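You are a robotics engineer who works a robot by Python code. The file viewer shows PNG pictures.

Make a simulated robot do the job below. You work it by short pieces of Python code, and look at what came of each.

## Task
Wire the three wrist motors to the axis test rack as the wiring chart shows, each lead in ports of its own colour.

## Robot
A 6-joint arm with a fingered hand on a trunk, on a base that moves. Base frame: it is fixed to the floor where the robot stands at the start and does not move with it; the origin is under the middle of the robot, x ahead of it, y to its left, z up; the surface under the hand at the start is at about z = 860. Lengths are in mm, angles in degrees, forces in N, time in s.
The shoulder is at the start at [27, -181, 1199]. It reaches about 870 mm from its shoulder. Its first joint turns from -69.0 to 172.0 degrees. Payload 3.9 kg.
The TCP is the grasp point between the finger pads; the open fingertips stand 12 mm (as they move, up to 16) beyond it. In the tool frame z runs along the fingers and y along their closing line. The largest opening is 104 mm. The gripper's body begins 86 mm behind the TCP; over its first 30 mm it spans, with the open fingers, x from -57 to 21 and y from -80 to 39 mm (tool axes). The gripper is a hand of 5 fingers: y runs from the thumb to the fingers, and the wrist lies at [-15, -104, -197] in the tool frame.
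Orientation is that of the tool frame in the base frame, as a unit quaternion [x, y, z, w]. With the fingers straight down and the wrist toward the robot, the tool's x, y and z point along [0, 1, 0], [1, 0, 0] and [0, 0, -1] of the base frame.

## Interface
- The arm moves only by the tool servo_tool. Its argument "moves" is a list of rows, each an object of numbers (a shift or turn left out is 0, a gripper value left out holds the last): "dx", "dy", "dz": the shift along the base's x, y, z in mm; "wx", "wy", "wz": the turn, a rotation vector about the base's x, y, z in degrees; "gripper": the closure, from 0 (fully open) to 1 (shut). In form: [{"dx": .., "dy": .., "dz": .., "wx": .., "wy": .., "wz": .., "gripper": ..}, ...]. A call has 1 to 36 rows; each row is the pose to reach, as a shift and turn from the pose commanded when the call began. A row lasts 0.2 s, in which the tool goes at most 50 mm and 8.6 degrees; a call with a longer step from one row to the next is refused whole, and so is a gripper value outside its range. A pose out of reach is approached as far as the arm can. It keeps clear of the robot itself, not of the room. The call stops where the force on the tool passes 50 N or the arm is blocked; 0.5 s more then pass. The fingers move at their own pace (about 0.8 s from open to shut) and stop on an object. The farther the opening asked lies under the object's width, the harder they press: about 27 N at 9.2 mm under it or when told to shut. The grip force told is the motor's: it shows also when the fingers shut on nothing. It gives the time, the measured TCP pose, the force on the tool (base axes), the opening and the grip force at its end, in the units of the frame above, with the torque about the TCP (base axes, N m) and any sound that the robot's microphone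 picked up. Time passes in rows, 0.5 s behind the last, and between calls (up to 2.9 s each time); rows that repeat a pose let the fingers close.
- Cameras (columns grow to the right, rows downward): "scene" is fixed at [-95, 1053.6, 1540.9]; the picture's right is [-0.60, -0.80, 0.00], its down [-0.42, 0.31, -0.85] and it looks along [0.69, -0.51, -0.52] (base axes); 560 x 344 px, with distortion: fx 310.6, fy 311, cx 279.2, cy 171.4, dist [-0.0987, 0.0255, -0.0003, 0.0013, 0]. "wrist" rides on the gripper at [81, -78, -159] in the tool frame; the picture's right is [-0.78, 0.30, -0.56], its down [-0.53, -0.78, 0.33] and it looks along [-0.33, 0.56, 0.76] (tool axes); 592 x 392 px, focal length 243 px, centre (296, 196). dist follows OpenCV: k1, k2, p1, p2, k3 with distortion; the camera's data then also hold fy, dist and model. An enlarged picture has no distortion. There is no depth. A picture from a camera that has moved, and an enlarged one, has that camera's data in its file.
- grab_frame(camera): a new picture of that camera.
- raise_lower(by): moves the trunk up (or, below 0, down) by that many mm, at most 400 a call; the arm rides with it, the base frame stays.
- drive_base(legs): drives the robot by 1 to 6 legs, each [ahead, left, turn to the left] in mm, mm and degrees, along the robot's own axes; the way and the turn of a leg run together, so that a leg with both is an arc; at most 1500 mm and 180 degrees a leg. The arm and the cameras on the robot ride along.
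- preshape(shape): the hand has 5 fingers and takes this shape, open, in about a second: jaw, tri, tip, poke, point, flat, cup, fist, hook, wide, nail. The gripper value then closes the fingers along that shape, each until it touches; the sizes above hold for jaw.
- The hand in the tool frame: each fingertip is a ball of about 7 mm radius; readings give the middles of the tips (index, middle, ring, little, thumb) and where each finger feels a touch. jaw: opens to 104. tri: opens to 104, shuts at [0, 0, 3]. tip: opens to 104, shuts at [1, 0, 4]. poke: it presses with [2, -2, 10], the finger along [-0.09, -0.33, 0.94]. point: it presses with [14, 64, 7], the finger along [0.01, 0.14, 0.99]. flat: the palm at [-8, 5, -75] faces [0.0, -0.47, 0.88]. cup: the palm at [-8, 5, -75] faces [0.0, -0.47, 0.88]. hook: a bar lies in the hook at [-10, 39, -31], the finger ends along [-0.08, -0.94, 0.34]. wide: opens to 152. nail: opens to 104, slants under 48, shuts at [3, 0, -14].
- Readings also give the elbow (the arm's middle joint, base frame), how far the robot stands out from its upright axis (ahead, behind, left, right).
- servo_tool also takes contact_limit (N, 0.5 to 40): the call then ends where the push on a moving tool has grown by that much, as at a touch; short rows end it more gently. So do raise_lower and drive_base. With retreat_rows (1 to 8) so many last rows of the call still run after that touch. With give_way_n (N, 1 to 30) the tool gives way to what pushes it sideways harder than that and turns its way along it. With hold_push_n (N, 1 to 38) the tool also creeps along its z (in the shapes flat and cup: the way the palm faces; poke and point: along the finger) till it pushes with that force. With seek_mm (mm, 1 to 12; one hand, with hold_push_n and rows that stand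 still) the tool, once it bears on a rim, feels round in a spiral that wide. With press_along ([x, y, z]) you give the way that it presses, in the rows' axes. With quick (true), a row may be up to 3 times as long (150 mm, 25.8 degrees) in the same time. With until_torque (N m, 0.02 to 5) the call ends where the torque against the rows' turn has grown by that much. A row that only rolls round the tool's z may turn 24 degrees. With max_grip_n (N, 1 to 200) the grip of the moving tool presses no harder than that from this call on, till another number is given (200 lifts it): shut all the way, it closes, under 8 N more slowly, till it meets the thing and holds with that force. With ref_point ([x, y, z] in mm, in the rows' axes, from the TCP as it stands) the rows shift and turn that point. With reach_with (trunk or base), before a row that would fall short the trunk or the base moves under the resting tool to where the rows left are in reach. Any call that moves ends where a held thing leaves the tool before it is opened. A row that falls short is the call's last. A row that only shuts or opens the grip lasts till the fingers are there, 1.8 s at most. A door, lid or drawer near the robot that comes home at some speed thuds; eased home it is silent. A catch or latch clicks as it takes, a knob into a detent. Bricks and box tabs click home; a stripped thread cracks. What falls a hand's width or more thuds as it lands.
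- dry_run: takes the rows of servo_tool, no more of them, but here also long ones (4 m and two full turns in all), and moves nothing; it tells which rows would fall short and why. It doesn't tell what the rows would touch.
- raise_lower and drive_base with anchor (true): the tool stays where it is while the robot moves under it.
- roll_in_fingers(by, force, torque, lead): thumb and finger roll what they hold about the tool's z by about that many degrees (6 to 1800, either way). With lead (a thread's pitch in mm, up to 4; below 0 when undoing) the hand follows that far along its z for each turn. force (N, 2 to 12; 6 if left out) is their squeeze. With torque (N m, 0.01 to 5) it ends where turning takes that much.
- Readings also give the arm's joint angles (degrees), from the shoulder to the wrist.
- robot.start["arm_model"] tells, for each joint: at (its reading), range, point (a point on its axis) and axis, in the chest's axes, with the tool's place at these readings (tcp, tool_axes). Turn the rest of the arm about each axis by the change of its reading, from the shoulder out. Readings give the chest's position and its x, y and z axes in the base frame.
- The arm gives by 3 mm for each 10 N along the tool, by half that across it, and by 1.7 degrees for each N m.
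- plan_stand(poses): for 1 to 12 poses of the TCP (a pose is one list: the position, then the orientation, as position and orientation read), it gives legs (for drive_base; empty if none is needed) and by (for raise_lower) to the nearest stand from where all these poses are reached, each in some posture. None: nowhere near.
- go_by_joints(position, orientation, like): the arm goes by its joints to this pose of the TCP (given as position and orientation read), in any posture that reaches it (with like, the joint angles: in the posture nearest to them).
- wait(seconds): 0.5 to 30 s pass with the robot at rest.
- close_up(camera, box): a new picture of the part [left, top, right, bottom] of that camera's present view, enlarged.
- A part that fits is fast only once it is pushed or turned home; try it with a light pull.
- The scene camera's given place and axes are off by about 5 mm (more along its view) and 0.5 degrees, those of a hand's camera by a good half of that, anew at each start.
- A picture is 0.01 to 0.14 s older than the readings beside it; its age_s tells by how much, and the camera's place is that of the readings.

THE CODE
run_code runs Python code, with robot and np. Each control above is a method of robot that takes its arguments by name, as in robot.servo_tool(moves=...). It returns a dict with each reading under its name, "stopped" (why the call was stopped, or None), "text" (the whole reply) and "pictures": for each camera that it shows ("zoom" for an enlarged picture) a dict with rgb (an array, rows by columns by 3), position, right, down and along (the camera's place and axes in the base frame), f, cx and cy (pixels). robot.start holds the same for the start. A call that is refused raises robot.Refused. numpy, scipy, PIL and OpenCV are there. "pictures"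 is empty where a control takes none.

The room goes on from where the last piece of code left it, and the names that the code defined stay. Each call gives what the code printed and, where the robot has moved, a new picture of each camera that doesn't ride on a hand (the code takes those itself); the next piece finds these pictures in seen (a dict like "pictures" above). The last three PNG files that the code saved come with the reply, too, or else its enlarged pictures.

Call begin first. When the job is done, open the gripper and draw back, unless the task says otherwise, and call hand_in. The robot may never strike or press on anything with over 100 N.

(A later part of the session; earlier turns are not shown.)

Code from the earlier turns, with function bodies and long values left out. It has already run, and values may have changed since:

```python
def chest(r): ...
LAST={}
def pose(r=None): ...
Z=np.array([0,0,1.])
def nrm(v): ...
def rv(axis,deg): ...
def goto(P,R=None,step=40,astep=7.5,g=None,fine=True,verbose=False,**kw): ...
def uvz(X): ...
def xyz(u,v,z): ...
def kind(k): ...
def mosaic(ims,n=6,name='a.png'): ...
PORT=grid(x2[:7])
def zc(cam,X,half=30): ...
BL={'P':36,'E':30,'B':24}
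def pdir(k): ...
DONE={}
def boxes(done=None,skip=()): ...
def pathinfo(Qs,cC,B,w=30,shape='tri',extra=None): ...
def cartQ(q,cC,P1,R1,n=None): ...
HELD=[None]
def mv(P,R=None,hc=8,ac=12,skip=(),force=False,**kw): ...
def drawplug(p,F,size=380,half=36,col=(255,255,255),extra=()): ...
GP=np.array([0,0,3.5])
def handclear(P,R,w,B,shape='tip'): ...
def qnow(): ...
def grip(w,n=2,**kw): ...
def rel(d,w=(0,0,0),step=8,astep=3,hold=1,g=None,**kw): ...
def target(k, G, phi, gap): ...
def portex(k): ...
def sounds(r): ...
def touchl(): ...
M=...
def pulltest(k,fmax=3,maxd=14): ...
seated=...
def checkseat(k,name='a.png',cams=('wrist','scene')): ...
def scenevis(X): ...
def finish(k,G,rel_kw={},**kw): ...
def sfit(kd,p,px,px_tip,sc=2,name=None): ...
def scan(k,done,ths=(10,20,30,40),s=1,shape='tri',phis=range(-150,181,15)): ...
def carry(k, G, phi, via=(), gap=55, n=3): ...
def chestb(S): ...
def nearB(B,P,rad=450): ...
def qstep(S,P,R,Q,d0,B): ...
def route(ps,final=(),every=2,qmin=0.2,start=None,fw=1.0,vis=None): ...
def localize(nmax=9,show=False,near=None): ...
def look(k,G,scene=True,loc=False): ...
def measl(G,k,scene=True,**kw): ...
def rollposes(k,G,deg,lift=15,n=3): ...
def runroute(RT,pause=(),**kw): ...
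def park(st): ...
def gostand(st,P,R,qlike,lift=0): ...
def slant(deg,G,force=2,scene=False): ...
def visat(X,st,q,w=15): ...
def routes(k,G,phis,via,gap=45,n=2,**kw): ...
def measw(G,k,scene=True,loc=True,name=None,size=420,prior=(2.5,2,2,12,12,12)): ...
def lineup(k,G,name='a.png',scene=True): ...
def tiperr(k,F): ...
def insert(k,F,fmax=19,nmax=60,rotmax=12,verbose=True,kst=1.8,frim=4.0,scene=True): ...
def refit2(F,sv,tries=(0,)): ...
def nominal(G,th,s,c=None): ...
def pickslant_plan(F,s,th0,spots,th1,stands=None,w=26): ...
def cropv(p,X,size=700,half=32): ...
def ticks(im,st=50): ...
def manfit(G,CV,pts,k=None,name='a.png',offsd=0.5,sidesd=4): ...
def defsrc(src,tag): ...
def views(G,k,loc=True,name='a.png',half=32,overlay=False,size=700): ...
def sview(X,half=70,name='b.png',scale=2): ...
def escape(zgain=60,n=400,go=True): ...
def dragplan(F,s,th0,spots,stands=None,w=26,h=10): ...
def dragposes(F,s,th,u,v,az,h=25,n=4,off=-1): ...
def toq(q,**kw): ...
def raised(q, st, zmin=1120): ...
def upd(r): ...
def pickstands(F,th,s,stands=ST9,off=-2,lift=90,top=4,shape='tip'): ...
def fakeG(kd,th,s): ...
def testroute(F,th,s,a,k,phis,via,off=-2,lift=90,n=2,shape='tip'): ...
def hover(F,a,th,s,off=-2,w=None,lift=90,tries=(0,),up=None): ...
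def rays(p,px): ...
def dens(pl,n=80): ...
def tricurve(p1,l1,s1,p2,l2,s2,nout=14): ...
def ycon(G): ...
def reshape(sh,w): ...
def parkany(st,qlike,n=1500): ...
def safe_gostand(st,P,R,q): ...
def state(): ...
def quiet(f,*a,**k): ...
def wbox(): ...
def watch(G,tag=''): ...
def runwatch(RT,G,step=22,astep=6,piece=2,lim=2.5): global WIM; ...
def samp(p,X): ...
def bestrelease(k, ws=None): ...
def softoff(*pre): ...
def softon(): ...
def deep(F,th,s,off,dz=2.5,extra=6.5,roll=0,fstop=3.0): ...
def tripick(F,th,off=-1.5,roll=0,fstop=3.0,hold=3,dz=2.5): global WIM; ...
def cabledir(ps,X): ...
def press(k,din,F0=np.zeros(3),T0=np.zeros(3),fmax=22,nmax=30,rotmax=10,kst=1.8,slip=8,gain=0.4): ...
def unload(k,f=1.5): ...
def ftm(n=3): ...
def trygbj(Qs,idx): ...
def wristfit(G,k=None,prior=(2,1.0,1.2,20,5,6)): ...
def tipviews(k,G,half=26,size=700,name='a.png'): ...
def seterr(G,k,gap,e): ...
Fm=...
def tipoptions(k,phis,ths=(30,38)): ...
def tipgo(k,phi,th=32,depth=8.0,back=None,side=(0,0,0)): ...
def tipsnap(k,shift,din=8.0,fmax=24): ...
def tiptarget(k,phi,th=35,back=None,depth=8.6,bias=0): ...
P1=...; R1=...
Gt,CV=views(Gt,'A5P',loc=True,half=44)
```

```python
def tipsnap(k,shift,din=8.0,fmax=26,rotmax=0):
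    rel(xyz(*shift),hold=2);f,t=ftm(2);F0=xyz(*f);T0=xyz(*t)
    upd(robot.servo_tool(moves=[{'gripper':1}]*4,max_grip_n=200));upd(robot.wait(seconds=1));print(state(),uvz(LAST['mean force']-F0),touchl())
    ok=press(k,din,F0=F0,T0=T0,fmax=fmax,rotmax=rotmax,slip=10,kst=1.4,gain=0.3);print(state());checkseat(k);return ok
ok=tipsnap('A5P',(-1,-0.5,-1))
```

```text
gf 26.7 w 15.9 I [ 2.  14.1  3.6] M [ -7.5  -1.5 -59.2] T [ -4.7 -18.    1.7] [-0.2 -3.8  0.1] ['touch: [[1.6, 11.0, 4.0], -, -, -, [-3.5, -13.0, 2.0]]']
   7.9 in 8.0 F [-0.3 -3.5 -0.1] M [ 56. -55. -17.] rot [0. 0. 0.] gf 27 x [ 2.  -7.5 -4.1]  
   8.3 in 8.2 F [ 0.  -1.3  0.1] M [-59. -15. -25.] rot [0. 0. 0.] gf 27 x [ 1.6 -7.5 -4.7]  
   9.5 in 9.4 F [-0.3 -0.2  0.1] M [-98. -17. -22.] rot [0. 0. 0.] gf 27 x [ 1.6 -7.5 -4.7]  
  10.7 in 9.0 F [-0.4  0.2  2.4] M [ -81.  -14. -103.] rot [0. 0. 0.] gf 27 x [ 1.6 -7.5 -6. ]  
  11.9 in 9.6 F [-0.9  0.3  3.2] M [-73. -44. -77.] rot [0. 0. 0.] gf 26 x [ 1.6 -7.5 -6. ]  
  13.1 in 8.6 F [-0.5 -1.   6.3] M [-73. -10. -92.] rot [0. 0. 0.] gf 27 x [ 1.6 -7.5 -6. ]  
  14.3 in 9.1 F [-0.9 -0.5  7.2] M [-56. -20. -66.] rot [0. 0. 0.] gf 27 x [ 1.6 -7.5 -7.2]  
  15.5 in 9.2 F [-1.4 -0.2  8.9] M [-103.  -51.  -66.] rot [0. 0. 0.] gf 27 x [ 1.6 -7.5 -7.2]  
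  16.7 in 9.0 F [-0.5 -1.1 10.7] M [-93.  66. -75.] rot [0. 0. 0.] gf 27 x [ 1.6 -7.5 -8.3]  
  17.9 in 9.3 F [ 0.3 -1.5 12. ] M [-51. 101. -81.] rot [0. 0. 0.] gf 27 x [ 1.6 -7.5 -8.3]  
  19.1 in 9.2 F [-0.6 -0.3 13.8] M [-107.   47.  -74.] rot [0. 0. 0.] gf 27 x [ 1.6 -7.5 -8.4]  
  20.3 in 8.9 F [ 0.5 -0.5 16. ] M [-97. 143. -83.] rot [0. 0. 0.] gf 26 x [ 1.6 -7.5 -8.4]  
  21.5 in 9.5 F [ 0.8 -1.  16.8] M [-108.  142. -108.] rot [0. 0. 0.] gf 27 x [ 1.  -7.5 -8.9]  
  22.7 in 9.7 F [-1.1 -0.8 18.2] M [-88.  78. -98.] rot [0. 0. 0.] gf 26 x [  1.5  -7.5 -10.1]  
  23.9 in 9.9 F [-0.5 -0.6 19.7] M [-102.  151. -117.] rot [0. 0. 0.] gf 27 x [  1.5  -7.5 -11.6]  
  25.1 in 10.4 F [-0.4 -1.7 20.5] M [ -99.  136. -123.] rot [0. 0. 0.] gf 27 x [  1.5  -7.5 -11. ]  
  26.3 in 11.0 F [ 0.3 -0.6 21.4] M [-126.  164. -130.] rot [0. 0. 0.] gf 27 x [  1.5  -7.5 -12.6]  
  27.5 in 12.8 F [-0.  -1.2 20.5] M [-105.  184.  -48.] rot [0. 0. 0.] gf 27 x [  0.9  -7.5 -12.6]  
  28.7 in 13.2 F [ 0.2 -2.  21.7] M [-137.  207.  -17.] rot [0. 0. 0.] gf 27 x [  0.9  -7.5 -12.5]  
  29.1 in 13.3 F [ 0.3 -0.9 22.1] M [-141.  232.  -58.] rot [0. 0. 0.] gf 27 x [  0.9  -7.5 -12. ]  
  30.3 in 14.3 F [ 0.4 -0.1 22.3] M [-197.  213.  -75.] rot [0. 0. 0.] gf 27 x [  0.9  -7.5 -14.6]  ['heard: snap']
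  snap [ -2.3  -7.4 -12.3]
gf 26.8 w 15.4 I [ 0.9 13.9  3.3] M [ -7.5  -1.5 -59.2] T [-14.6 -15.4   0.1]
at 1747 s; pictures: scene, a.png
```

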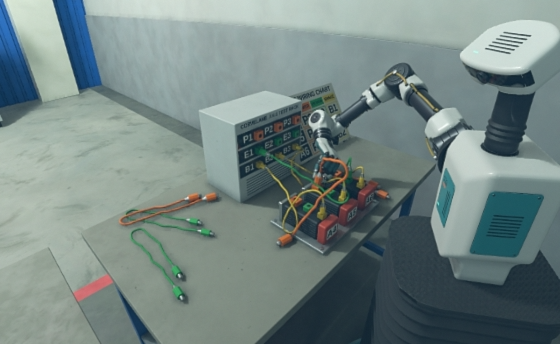

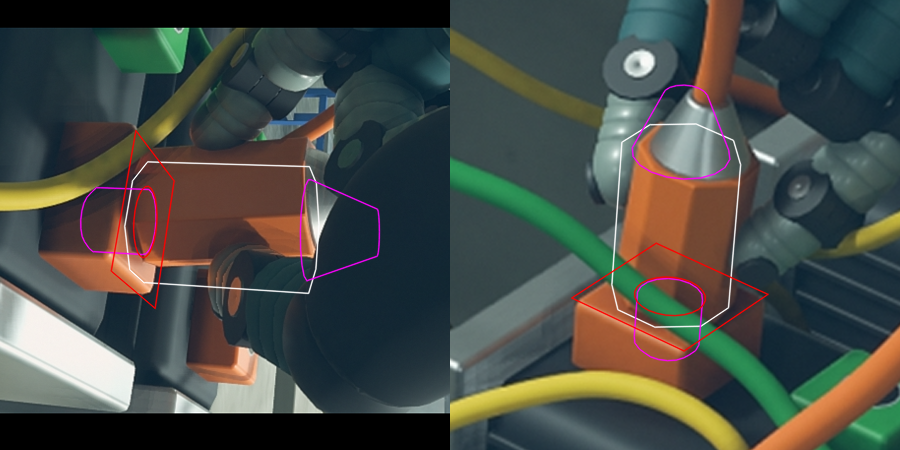

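```python
unload('A5P',1.5);ok=pulltest('A5P',fmax=3,maxd=10);print(ok)
grip(36,3,max_grip_n=200);DONE['A5P']=1;HELD[0]=None
rel(xyz(0,-12,14),step=6,hold=1,contact_limit=4);rel(xyz(-5,-35,40),step=10,hold=2,contact_limit=4);print(LAST['stopped'],uvz(LAST['mean force']),sounds(LAST))
vs=[zc(c,PORT['A5P']+Z*12,{'wrist':45,'scene':18}[c]) for c in ('wrist','scene')];mosaic([drawplug(x,seated('A5P'),700,42,extra=portex('A5P')) for x in vs])
p=sview(xyz(620,420,960),65,scale=2.4)
```

```text
unloaded [-0.3 -0.   0.9] gf 27.1 w 15.0 I [ 1.  13.9  4.3] M [ -7.5  -1.5 -59.2] T [-12.5 -16.1   0.6]
  pull: cmd 4.0 moved [-0.4  1.   4.6] F [ 2.5  2.1 -4. ]
True
None [-0.2 -0.1  0.3] []
at 1761 s; pictures: scene, a.png, b.png
```

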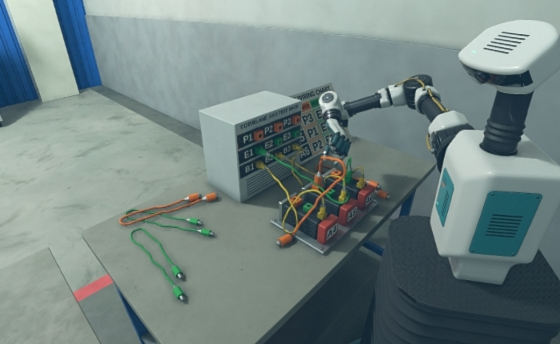

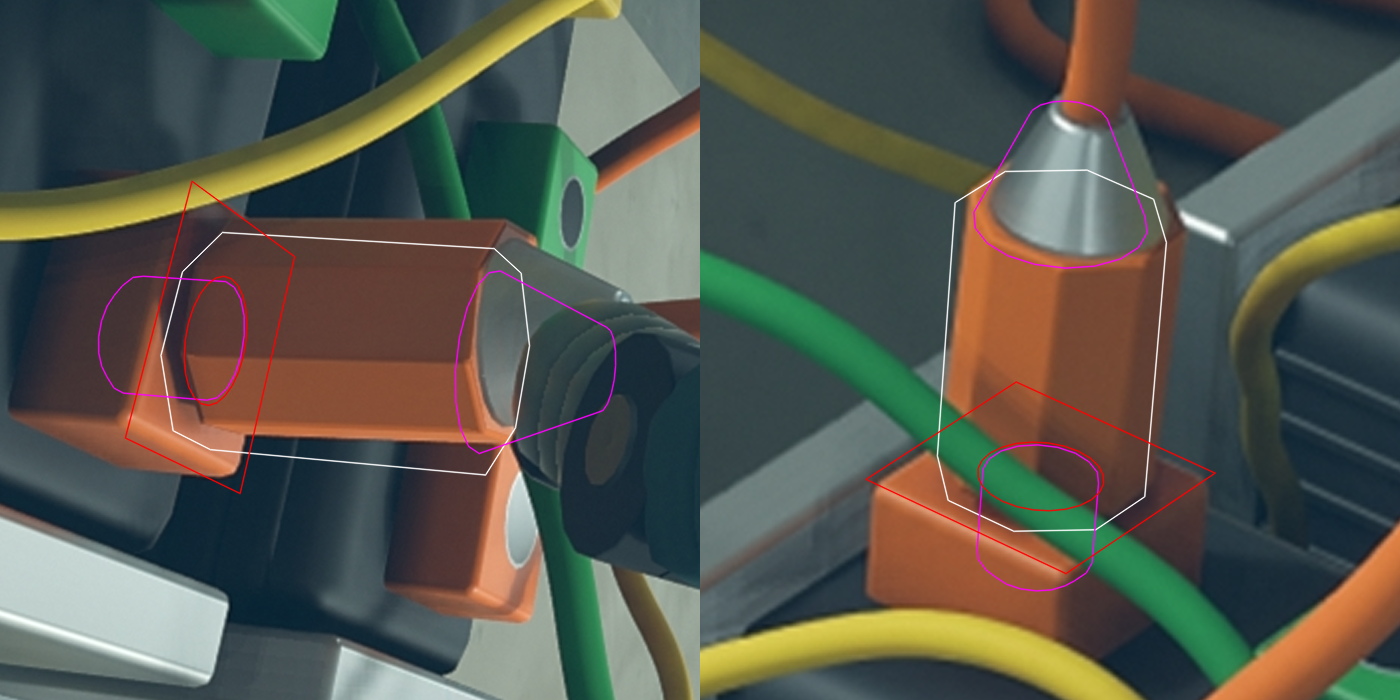

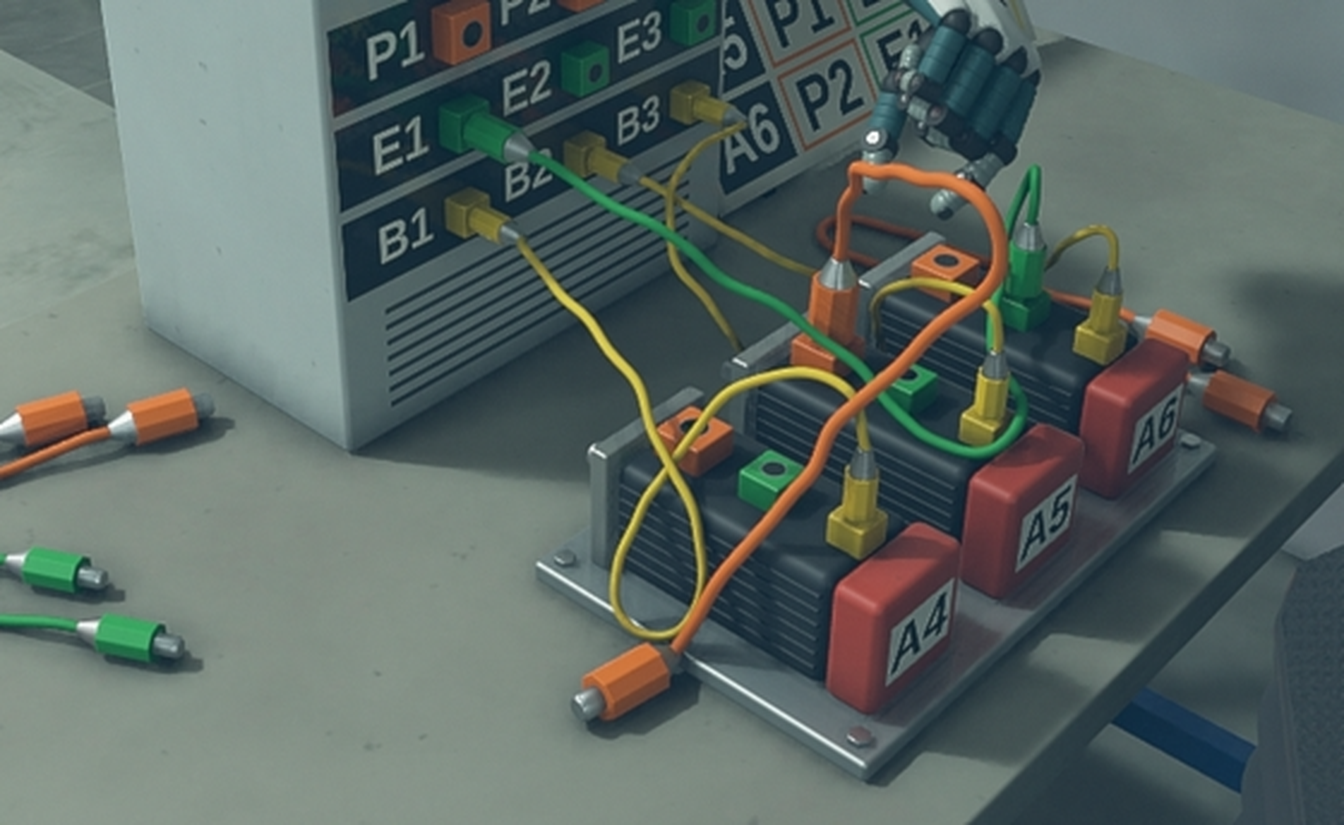

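```python
DONE.pop('A5P')
Gt,P1,R1=tiptarget('A5P',85,35,9,11.2,-4);P1=P1+xyz(-1.5,0,0);d=pdir('A5P');a_=nrm(R1[:,2]-d*(R1[:,2]@d))
mv(P1-a_*16-d*12,R1,hc=2,step=10,astep=4);goto(P1,R1,step=4);print(ftm(1))
Gt,CV=views(Gt,'A5P',loc=True,half=36)
```

```text
(array([ 0.1, -0.1,  0.3]), array([ 19.,  47., -20.]))
  loc ['A6P'] tcp shift [1.2 1.  0.3] sd [0.5 0.5 1.5] rms 0.00
  view 0 {'top': [687.0, 424.0], 'base': [550.0, 394.0], 'tip': [91.0, 293.0]} port [170. 331.]
  view 1 {'top': [373.0, 58.0], 'base': [364.0, 176.0], 'tip': [332.0, 576.0]} port [327. 484.]
  predicted gap -9.6 err [-2.6  1.5  0. ]
at 1765 s; pictures: scene, a.png, b.png
```

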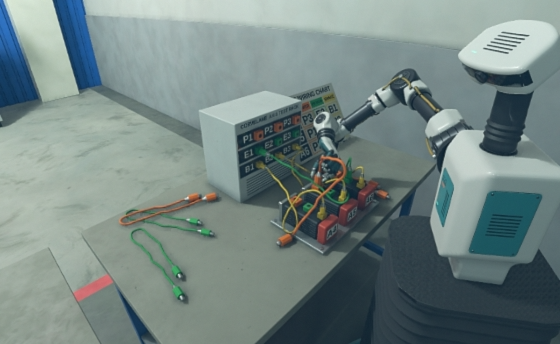

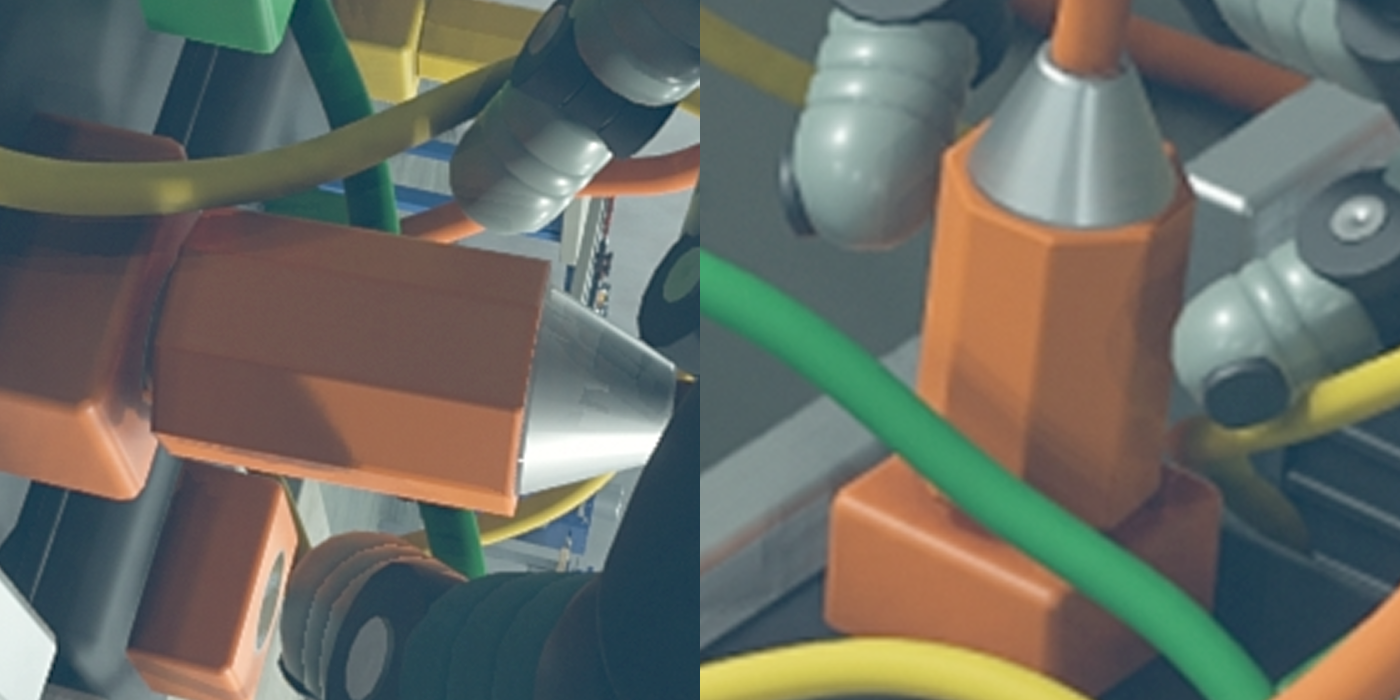

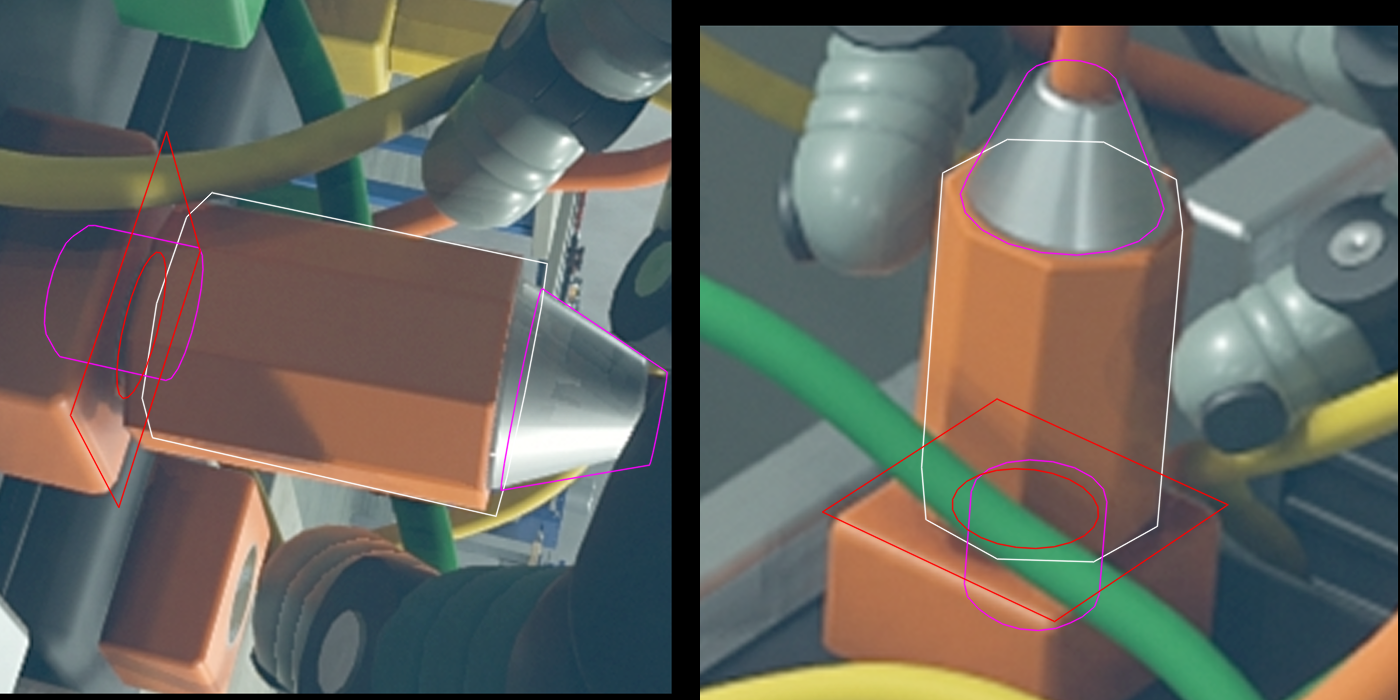

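```python
rel(xyz(0.8,-1.0,-1.5),hold=2);f,t=ftm(1);F0=xyz(*f);T0=xyz(*t)
upd(robot.servo_tool(moves=[{'gripper':1}]*4,max_grip_n=200));upd(robot.wait(seconds=1));print(state(),uvz(LAST['mean force']-F0),touchl())
ok=press('A5P',11,F0=F0,T0=T0,fmax=16,rotmax=0,slip=8,kst=1.4,gain=0.25,nmax=14)
vs=[zc(c,PORT['A5P']+Z*12,{'wrist':45,'scene':18}[c]) for c in ('wrist','scene')];mosaic([cropv(x,PORT['A5P']+Z*15,700,36)['rgb'] for x in vs])
```

```text
gf 27.6 w 16.4 I [ 0.7 16.   4.2] M [ -7.3  -3.1 -59.4] T [ -0.8 -17.4   2.5] [-0.   1.1 -0.5] ['touch: [[-0.4, 11.7, 4.8], -, -, -, [-0.3, -11.8, 2.4]]']
  11.9 in 9.9 F [0.5 1.3 2.8] M [-75.   4.  80.] rot [0. 0. 0.] gf 27 x [ 0.7 -7.3 -0.7]  
  13.1 in 10.3 F [-0.5  1.1  4. ] M [-80. -21.  50.] rot [0. 0. 0.] gf 27 x [ 0.7 -7.3 -0.7]  
  14.3 in 8.6 F [-0.4  0.9  7.9] M [-75.  10.  -3.] rot [0. 0. 0.] gf 27 x [ 0.7 -7.3 -2. ]  
  15.5 in 9.1 F [0.2 0.4 8.9] M [-69.  50.   5.] rot [0. 0. 0.] gf 27 x [ 0.7 -7.3 -2. ]  
  16.7 in 9.3 F [-0.1  0.8 10.4] M [-56.  57.  13.] rot [0. 0. 0.] gf 27 x [ 0.7 -7.3 -2. ]  
  17.9 in 9.5 F [-0.2  0.1 11.7] M [-32.  56.  14.] rot [0. 0. 0.] gf 27 x [ 0.7 -7.3 -3.1]  
  19.1 in 9.5 F [ 0.3 -1.1 13.5] M [-15.  87.  28.] rot [0. 0. 0.] gf 27 x [ 0.7 -7.3 -4.3]  
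  19.5 in 9.7 F [-0.9 -0.8 13.7] M [-19.  65.  63.] rot [0. 0. 0.] gf 27 x [ 0.7 -7.3 -4.3]  
  19.9 in 10.0 F [-0.3 -0.1 13.8] M [-36. 106.  19.] rot [0. 0. 0.] gf 27 x [ 0.7 -7.3 -4.3]  
  20.3 in 10.1 F [ 0.2 -1.1 14.2] M [-25. 131.  45.] rot [0. 0. 0.] gf 27 x [ 0.7 -7.3 -5.3]  
  20.7 in 10.6 F [ 0.2 -1.5 14.1] M [-15. 146.  21.] rot [0. 0. 0.] gf 27 x [ 0.7 -7.3 -5.3]  
  NO SNAP [-0.6 -0.5 -6. ]
at 1783 s; pictures: scene, a.png
```

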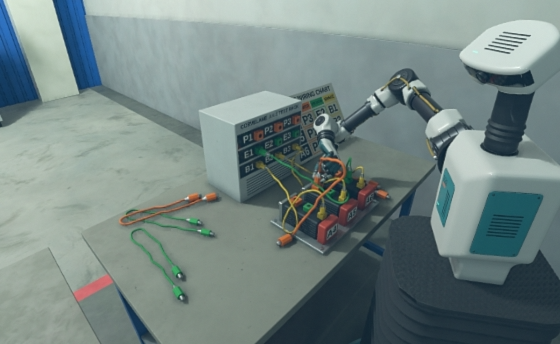

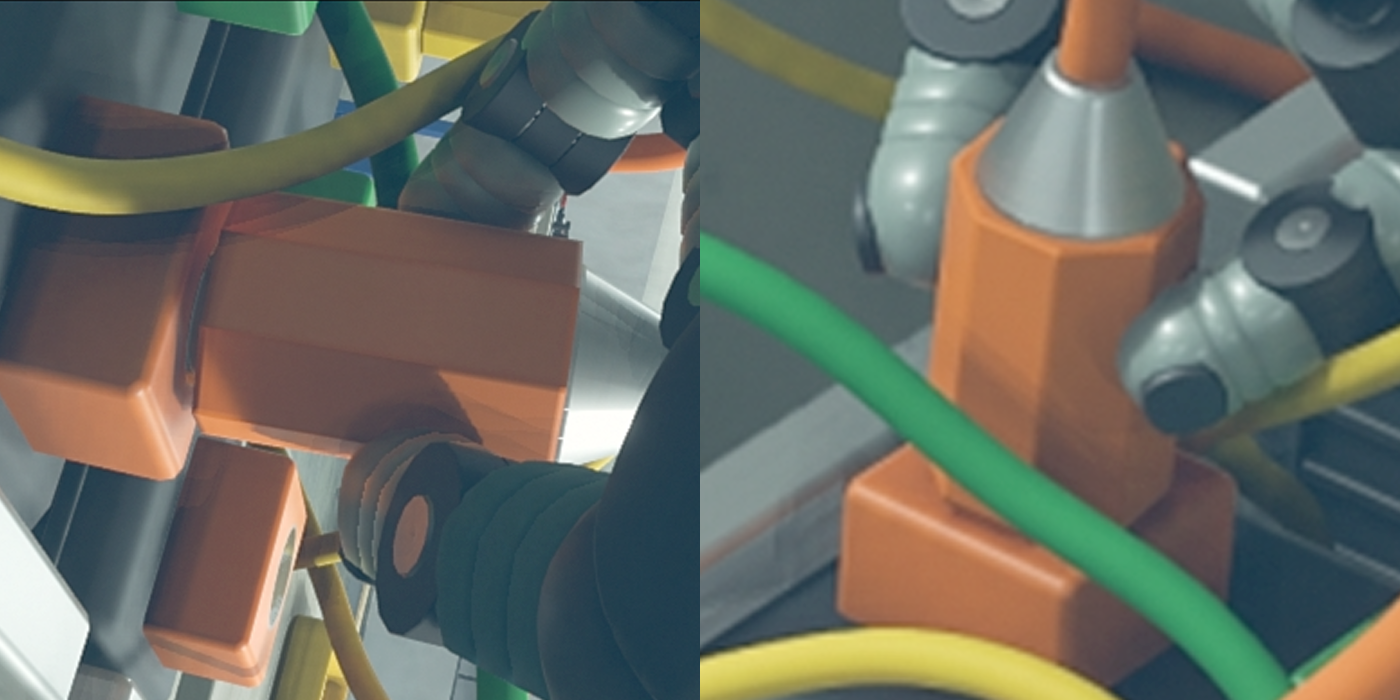

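```python
import inspect
print(state())
```

```text
gf 26.6 w 16.3 I [ 0.7 16.   4.2] M [ -7.3  -3.1 -59.4] T [ -5.3 -16.    2.2]
at 1783 s; pictures: none, as the robot has not moved
```

```python
upd(robot.wait(seconds=0.6));print(uvz(LAST['mean force']),uvz(pose()[0]))
unload('A5P')
checkseat('A5P')
```

```text
[ 0.3 -2.1 14.8] [604.9 297.2 981.4]
  unloaded [-1.2  0.8  1. ] gf 26.9 w 16.3 I [ 0.7 16.   4.2] M [ -7.3  -3.1 -59.4] T [ -3.3 -16.    2.5]
at 1786 s; pictures: scene, a.png
```

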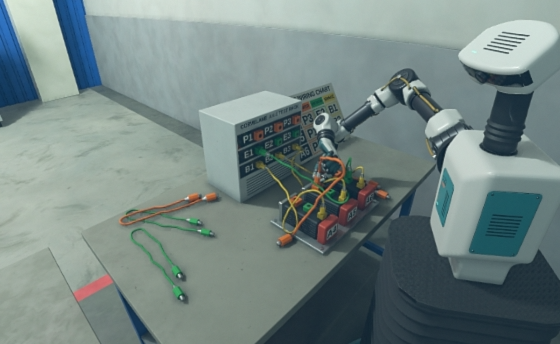

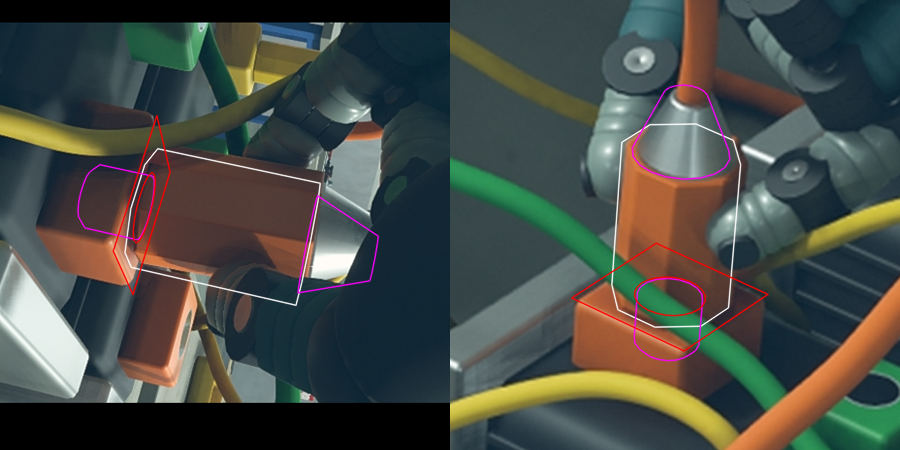

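```python
k='A5P'
a=zc('wrist',PORT[k],50);b=zc('scene',PORT[k],18)
qa=cropv(a,PORT[k],800,22);qb=cropv(b,PORT[k],800,26)
g=lambda q:(255*(q['rgb']/255.)**0.7).astype('uint8')
mosaic([g(qa),g(qb)],name='a.png')
print(uvz(a['position']),uvz(a['position']-PORT[k]))
```

```text
[672.3 113.  998.3] [  64.2 -189.1   42.2]
at 1786 s; pictures: a.png
```

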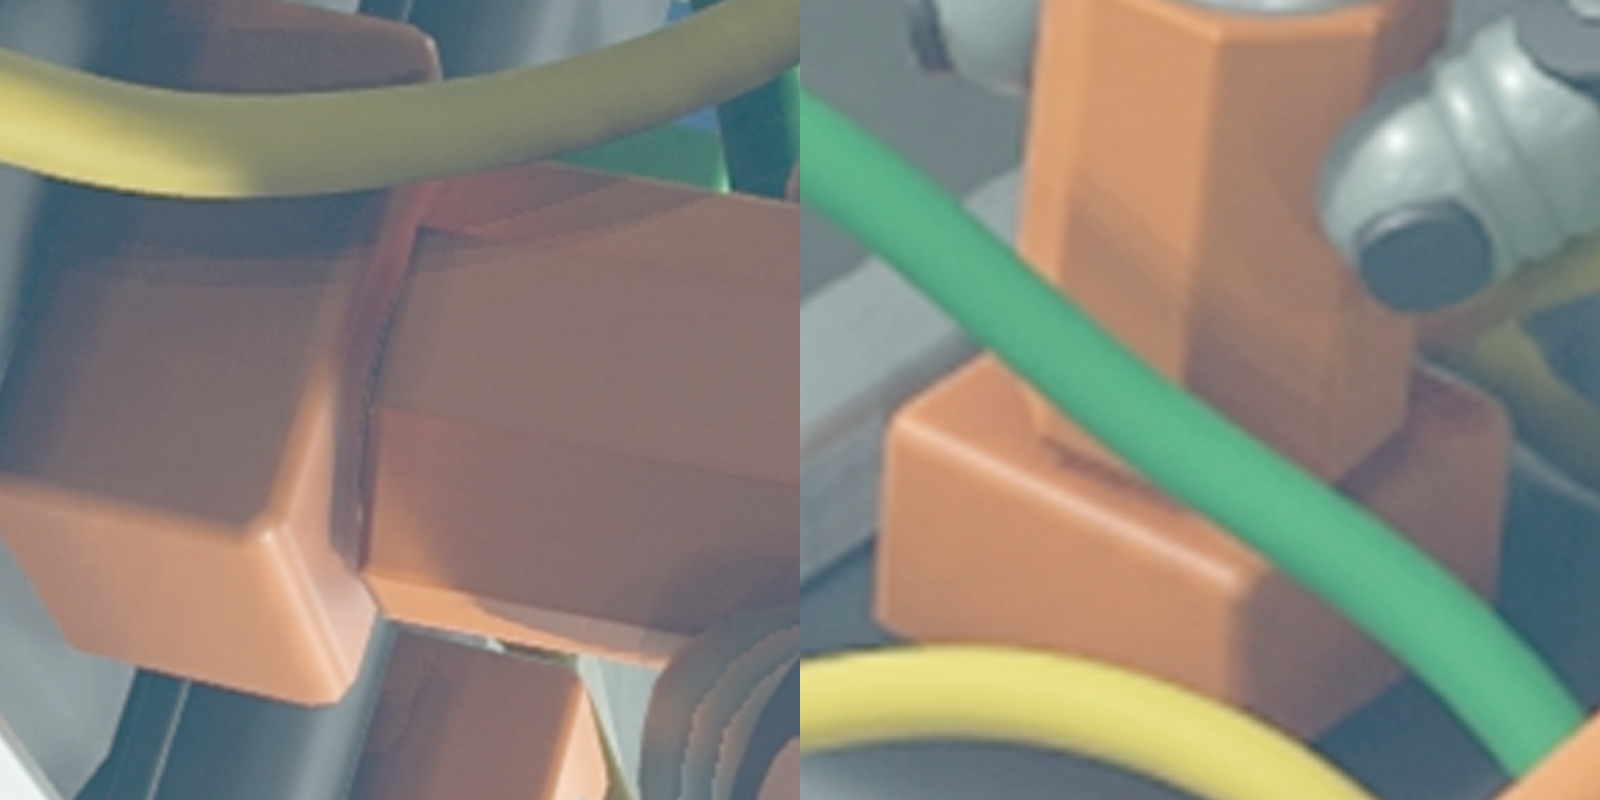

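```python
k='A5P'
ok=pulltest(k,fmax=6.5,maxd=8)
print(ok,state(),uvz(LAST['mean force']))
a=zc('wrist',PORT[k],50);b=zc('scene',PORT[k],18)
qa2=cropv(a,PORT[k],800,22);qb2=cropv(b,PORT[k],800,26)
mosaic([g(qa2),g(qb2)],name='a.png')
```

```text
pull: cmd 8.0 moved [0.8 0.8 8.4] F [ 1.7 -0.2 -3.9]
False gf 26.7 w 15.1 I [ 0.7 15.2  4.5] M [ -7.3  -3.1 -59.4] T [ -0.4 -18.    2.2] [ 1.7 -0.2 -3.9]
at 1793 s; pictures: scene, a.png
```

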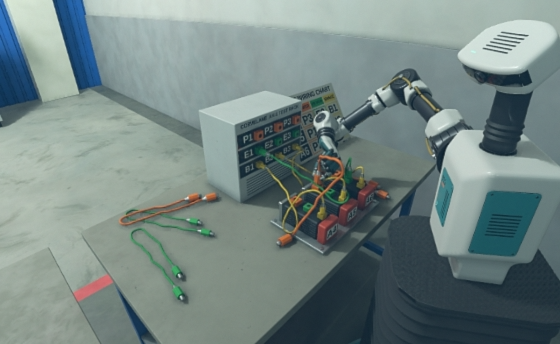

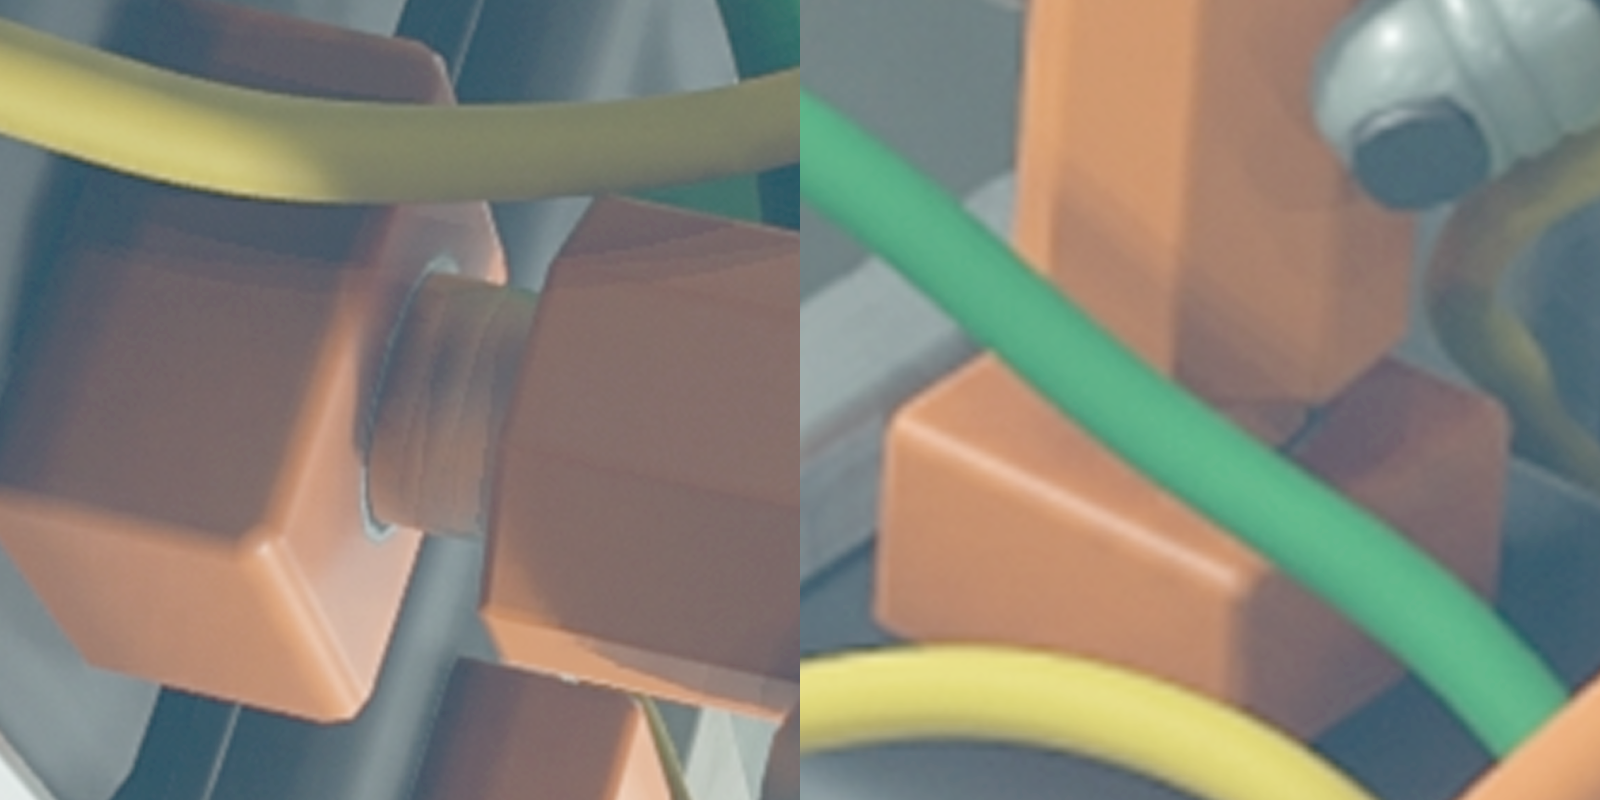

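```python
k='A5P'
a=zc('wrist',PORT[k]+Z*25,60);b=zc('scene',PORT[k]+Z*25,25)
F=seated(k);F['c']=F['c']+Z*6.5
mosaic([drawplug(x,F,750,40,extra=portex(k)) for x in (a,b)],name='a.png')
```

```text
at 1793 s; pictures: a.png
```

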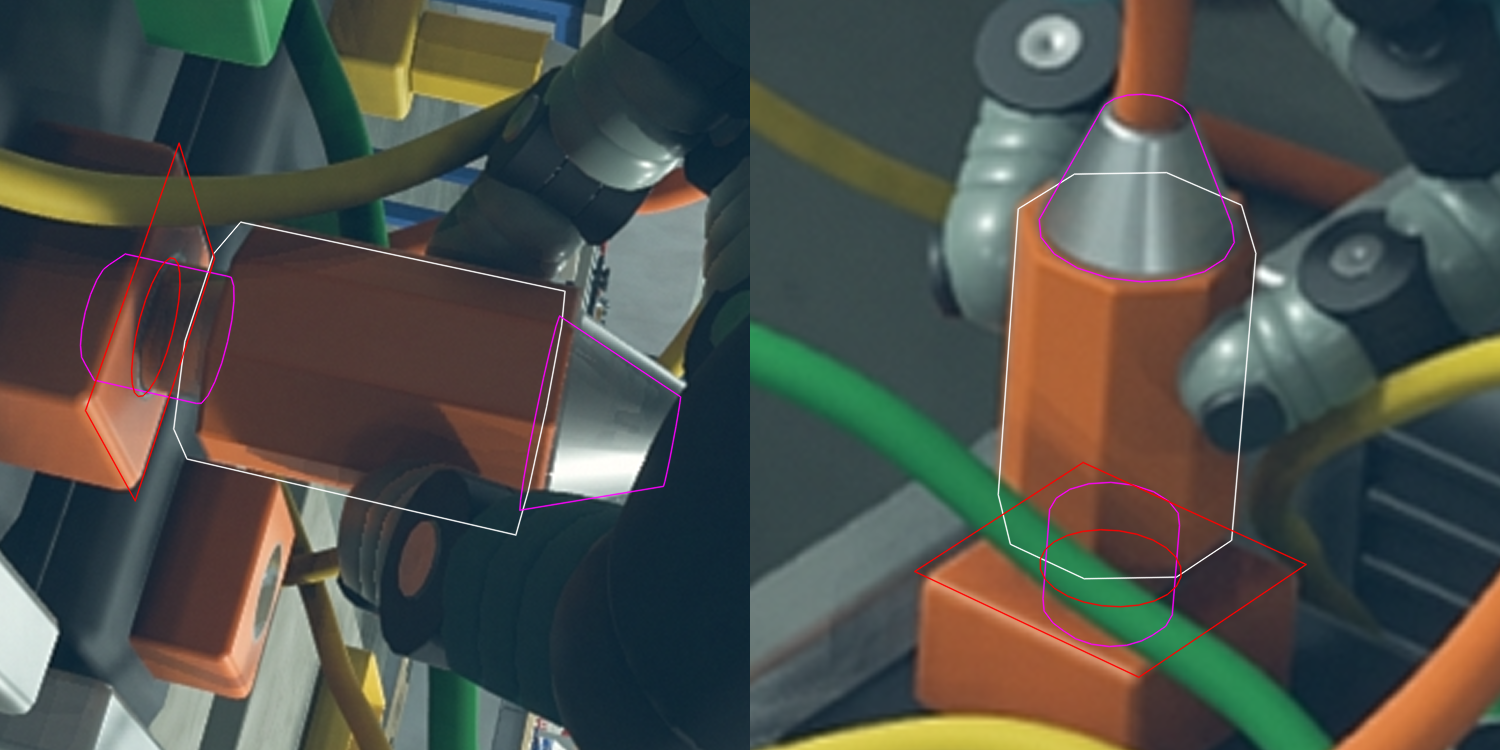

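```python
Ts=[];Fs=[]
for i in range(6):
    r=upd(robot.wait(seconds=0.5));Ts.append(uvz(np.array(r['wrist_torque'])*1000));Fs.append(uvz(r['mean force']))
print(np.array(Ts).round(),np.array(Fs))
print(r['text'])
P,R=pose();print(uvz(P),[uvz(R[:,i]*100) for i in range(3)])
```

```text
[[-18. -98.   0.]
 [  4. -92. -10.]
 [-36. -85.  40.]
 [ 11. -53.  10.]
 [-12. -69. -10.]
 [-27. -36.  30.]] [[ 1.   0.6 -3.6]
 [ 1.   0.3 -4. ]
 [ 0.6 -0.1 -4. ]
 [ 0.9 -0.  -3.9]
 [ 1.   0.3 -4.1]
 [ 1.4  0.2 -4. ]]
clock: 1796.0
position: [545.3, 401.4, 992.4]
orientation: [0.644, -0.609, -0.361, -0.29]
force: [0.3, -0.1, -4.0]
mean force: [1.31, 0.41, -3.97]
wrist_torque: [-0.02, -0.04, 0.03]
grip_width: 15.1
grasp_force: 27.6
shape: tip
fingertips: [[0.7, 15.2, 4.5], [-7.3, -3.1, -59.4], [-24.9, -5.9, -64.9], [-36.9, -5.8, -71.8], [-0.4, -18.0, 2.2]]
touch: [[0.2, 12.2, 3.7], -, -, -, [0.8, -13.5, 3.4]]
joint angles: [-36.7, 109.2, 0.0, 93.5, -5.5, 77.1, -13.8]
elbow: [471.8, 75.0, 1266.2]
trunk travel left (down, up): [-307.0, 151.0]
robot x, y, heading: [59.9, 372.4, 40.6]
stands out: [443.0, 318.0, 293.0, 580.0]
chest position: [53.2, 362.1, 1202.4]
chest axes: [[0.7615, 0.6452, -0.0622], [-0.6463, 0.7631, 0.0043], [0.0502, 0.037, 0.9981]]
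[607.8 298.4 992.4] [array([-10.4, -56.5, -81.8]), array([-99.4,   8.7,   6.6]), array([  3.4,  82. , -57.1])]
at 1796 s; pictures: scene
```

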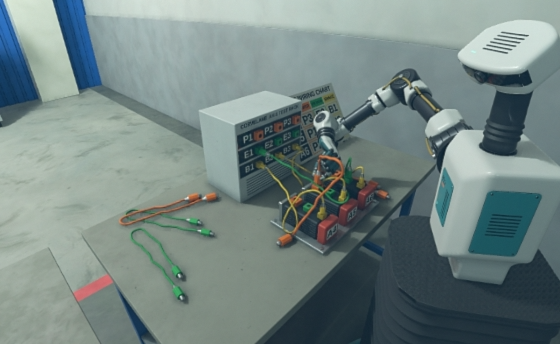

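```python
defsrc('''
def fm(k,F0,T0,n=3,r=None):
    d=pdir(k);H=PORT[k]+d*4;Ts=[];Fs=[];snd=[]
    if r is not None: Ts.append(r['wrist_torque']);Fs.append(r['mean force']);snd+=sounds(r) or []
    while len(Ts)<n: r=upd(robot.wait(seconds=0.5));Ts.append(r['wrist_torque']);Fs.append(r['mean force']);snd+=sounds(r) or []
    Fm=np.mean(Fs,0)-F0;P=pose()[0];M=np.mean(Ts,0)*1000-T0-np.cross(H-P,Fm);M=M-d*(M@d);h=(H-P)@d
    return Fm,M,np.cross(M,-d)/max(h,20),snd
def press2(k,din,F0=np.zeros(3),T0=np.zeros(3),fmax=22,nmax=30,kst=1.4,slip=10,gain=0.3,wm=0.7,after=0,step=1.2):
    d=pdir(k);Fm,M,Fe,snd=fm(k,F0,T0);p0=pose()[0];T00=np.array(LAST['fingertips']);hi=0;snap=False;depth=din-Fm@d/kst
    for i in range(nmax):
        fa=-Fm@d;lat=Fm+d*fa;c=wm*Fe+(1-wm)*lat;ln=np.linalg.norm(c)
        s=step if fa<fmax-3 else (0.4 if fa<fmax else -0.4)
        if ln>1.5: s=min(s,0.5)
        if ln>3: s=min(s,0)
        mvl=c*gain*(ln>0.4);mvl*=min(1,1.2/(np.linalg.norm(mvl)+1e-9))
        r=rel(d*s+mvl,step=3,astep=3,hold=2);depth+=s;st=r['stopped'];Fm,M,Fe,snd=fm(k,F0,T0,r=r);fa=-Fm@d;T=np.array(LAST['fingertips'])
        print('  %4.1f in %.1f F %s Fe %s p %s gf %.0f x %s %s %s'%(depth,depth-fa/kst,uvz(Fm),uvz(Fe)[np.abs(uvz(d))<0.5],uvz(pose()[0]-p0),LAST['grasp_force'],T[[0,1,4],0],st or '',snd or ''))
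        if snd: snap=any('snap' in x or 'click' in x for x in snd);break
        if st: break
        if abs((T[4,0]-T[0,0])-(T00[4,0]-T00[0,0]))>slip: print('  fingers slipping');break
        hi+=(fa>fmax-3)
        if hi>=5 or depth-fa/kst>17: break
    print('  snap' if snap else '  NO SNAP');return snap
''')
k='A5P'
ok=press2(k,6.0,fmax=20)
print(state());checkseat(k)
```

```text
Traceback (most recent call last):
  File "code268", line 1, in <module>
    defsrc('''
    ~~~~~~^^^^
TypeError: defsrc() missing 1 required positional argument: 'tag'
at 1796 s; pictures: none, as the robot has not moved
```

```python
defsrc('''
def fm(k,F0,T0,n=3,r=None):
    d=pdir(k);H=PORT[k]+d*4;Ts=[];Fs=[];snd=[]
    if r is not None: Ts.append(r['wrist_torque']);Fs.append(r['mean force']);snd+=sounds(r) or []
    while len(Ts)<n: r=upd(robot.wait(seconds=0.5));Ts.append(r['wrist_torque']);Fs.append(r['mean force']);snd+=sounds(r) or []
    Fm=np.mean(Fs,0)-F0;P=pose()[0];M=np.mean(Ts,0)*1000-T0-np.cross(H-P,Fm);M=M-d*(M@d);h=(H-P)@d
    return Fm,M,np.cross(M,-d)/max(h,20),snd
def press2(k,din,F0=np.zeros(3),T0=np.zeros(3),fmax=22,nmax=30,kst=1.4,slip=10,gain=0.3,wm=0.7,after=0,step=1.2):
    d=pdir(k);Fm,M,Fe,snd=fm(k,F0,T0);p0=pose()[0];T00=np.array(LAST['fingertips']);hi=0;snap=False;depth=din-Fm@d/kst
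    for i in range(nmax):
        fa=-Fm@d;lat=Fm+d*fa;c=wm*Fe+(1-wm)*lat;ln=np.linalg.norm(c)
        s=step if fa<fmax-3 else (0.4 if fa<fmax else -0.4)
        if ln>1.5: s=min(s,0.5)
        if ln>3: s=min(s,0)
        mvl=c*gain*(ln>0.4);mvl*=min(1,1.2/(np.linalg.norm(mvl)+1e-9))
        r=rel(d*s+mvl,step=3,astep=3,hold=2);depth+=s;st=r['stopped'];Fm,M,Fe,snd=fm(k,F0,T0,r=r);fa=-Fm@d;T=np.array(LAST['fingertips'])
        print('  %4.1f in %.1f F %s Fe %s p %s gf %.0f x %s %s %s'%(depth,depth-fa/kst,uvz(Fm),uvz(Fe)[np.abs(uvz(d))<0.5],uvz(pose()[0]-p0),LAST['grasp_force'],T[[0,1,4],0],st or '',snd or ''))
        if snd: snap=any('snap' in x or 'click' in x for x in snd);break
        if st: break
        if abs((T[4,0]-T[0,0])-(T00[4,0]-T00[0,0]))>slip: print('  fingers slipping');break
        hi+=(fa>fmax-3)
        if hi>=5 or depth-fa/kst>17: break
    print('  snap' if snap else '  NO SNAP');return snap
''','p2')
k='A5P'
ok=press2(k,6.0,fmax=20)
print(state());_=checkseat(k)
```

```text
   4.4 in 5.9 F [ 1.   0.9 -2.1] Fe [-0.7  1. ] p [-2.1  0.2 -1.6] gf 27 x [ 0.7 -7.3 -0.4]  
   5.6 in 5.0 F [1.1 0.4 0.9] Fe [0.2 0.3] p [-2.1 -1.1 -0.2] gf 27 x [-0.1 -7.3 -2.5]  
   6.8 in 4.9 F [0.6 0.5 2.7] Fe [-0.2  0.1] p [-2.4 -0.2 -2.2] gf 27 x [-0.1 -7.3 -2.6]  
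   8.0 in 5.9 F [0.  0.1 3. ] Fe [-0.   0.8] p [-1.8 -0.5 -3.7] gf 28 x [-0.1 -7.3 -2.6]  
   9.2 in 6.2 F [-0.2  0.4  4.2] Fe [-0.8  0.5] p [-1.8 -0.6 -4. ] gf 27 x [-0.1 -7.3 -2.6]  
  10.4 in 6.3 F [-0.4 -0.2  5.8] Fe [-0.3  0.3] p [-1.5  0.3 -3.7] gf 27 x [-0.1 -7.3 -2.6]  
  11.6 in 5.8 F [-0.6 -0.1  8.3] Fe [-0.2  1.2] p [-1.9 -0.6 -4.9] gf 27 x [-0.1 -7.3 -4.4]  
  12.8 in 5.9 F [-0.1  0.2  9.7] Fe [1.4 1. ] p [-2.7 -1.1 -4.7] gf 27 x [-0.1 -7.3 -4.2]  
  14.0 in 5.8 F [-0.7 -0.5 11.5] Fe [0.9 0.2] p [-2.7 -0.7 -5.1] gf 27 x [-0.1 -7.3 -5.6]  
  15.2 in 6.3 F [-0.2 -0.1 12.5] Fe [1.4 0.8] p [-2.1  0.3 -5.1] gf 26 x [-0.1 -7.3 -5.6]  
  16.4 in 6.3 F [-1.6 -0.2 14.2] Fe [1.1 0.9] p [-3.5 -0.7 -6.1] gf 27 x [-0.1 -7.3 -5.6]  
  17.6 in 6.4 F [-0.8 -1.5 15.8] Fe [2.7 0. ] p [-2.7 -1.  -6.7] gf 27 x [-0.1 -7.3 -5.7]  
  18.1 in 7.0 F [-1.1 -1.5 15.6] Fe [ 1.9 -0.5] p [-2.7 -1.  -6.8] gf 27 x [-0.1 -7.3 -5.7]  
  19.3 in 7.3 F [-2.3 -1.8 16.8] Fe [3.  0.2] p [-2.  -0.8 -8.5] gf 27 x [-0.1 -7.7 -6.7]  
  20.5 in 8.6 F [-3.  -1.1 16.7] Fe [1.8 0.3] p [-2.  -0.9 -7.4] gf 27 x [-0.1 -7.7 -8. ]  
  21.7 in 9.1 F [-3.  -1.  17.8] Fe [3.2 0.2] p [-2.6 -1.4 -9.3] gf 27 x [-0.1 -7.7 -9.1]  
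  22.1 in 8.9 F [-3.8 -2.  18.5] Fe [ 1.9 -0.2] p [-2.3 -1.3 -9.8] gf 27 x [-0.1 -7.7 -9. ]  
  22.5 in 9.5 F [-3.8 -2.  18.2] Fe [ 2.3 -0.5] p [-1.7 -2.2 -8.9] gf 27 x [-0.1 -7.7 -9. ]  
  22.9 in 9.6 F [-3.5 -1.  18.7] Fe [2.7 1. ] p [ -2.3  -1.5 -11.2] gf 27 x [ -0.1  -7.7 -10.6]  
  23.3 in 9.5 F [-4.  -1.7 19.4] Fe [ 3.1 -0.6] p [ -2.2  -1.4 -11.4] gf 27 x [ -0.1  -7.7 -10.6]  
  NO SNAP
gf 27.4 w 14.6 I [-0.1 15.7  4.1] M [ -7.7  -2.  -59.2] T [-10.6 -16.    0.5]
at 1832 s; pictures: scene, a.png
```

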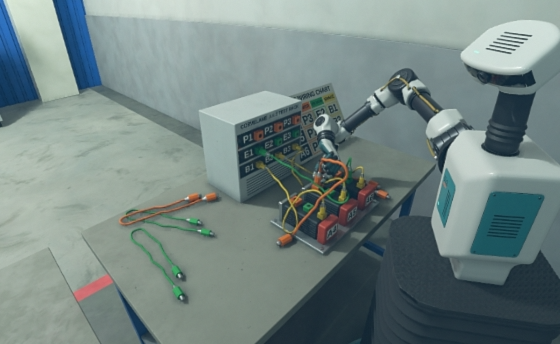

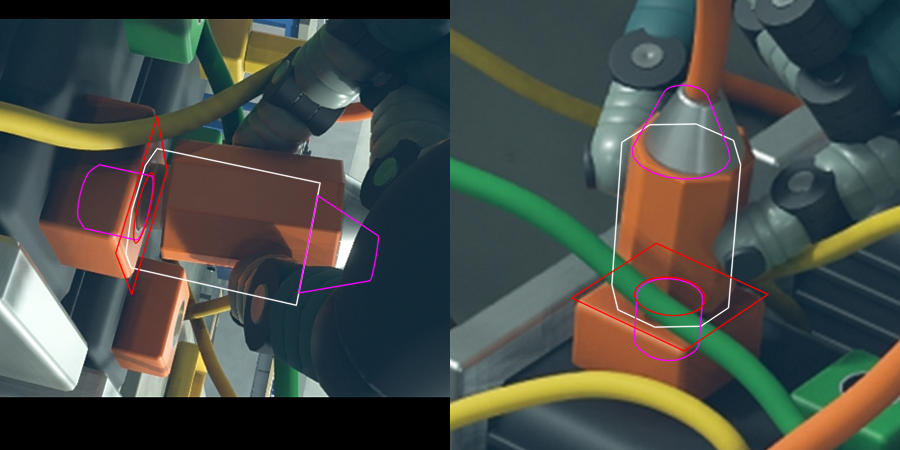

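```python
k='A5P';z3=np.zeros(3)
for i in range(8):
    Fm,M,Fe,snd=fm(k,z3,z3) if i==0 else (Fm,M,Fe,snd)
    if i>0 and uvz(Fe)[0]<0.3: break
    r=rel(xyz(0.9,0,0),step=3,hold=2);Fm,M,Fe,snd=fm(k,z3,z3,r=r)
    print(uvz(Fm),uvz(Fe),state(),snd)
    if snd or abs(uvz(Fm)[0])>10: break
_=checkseat(k)
```

```text
[-4.7 -2.6 19.2] [ 3.8 -0.6 -0. ] gf 27.0 w 14.6 I [-0.9 17.4  4.2] M [ -7.7  -2.  -59.2] T [ -9.8 -13.8   1.2] []
[-5.8 -2.  18.8] [ 0.1 -0.9  0. ] gf 27.1 w 15.0 I [-0.9 17.4  4.2] M [ -7.7  -2.  -59.2] T [ -9.8 -13.8   1.2] []
at 1837 s; pictures: scene, a.png
```

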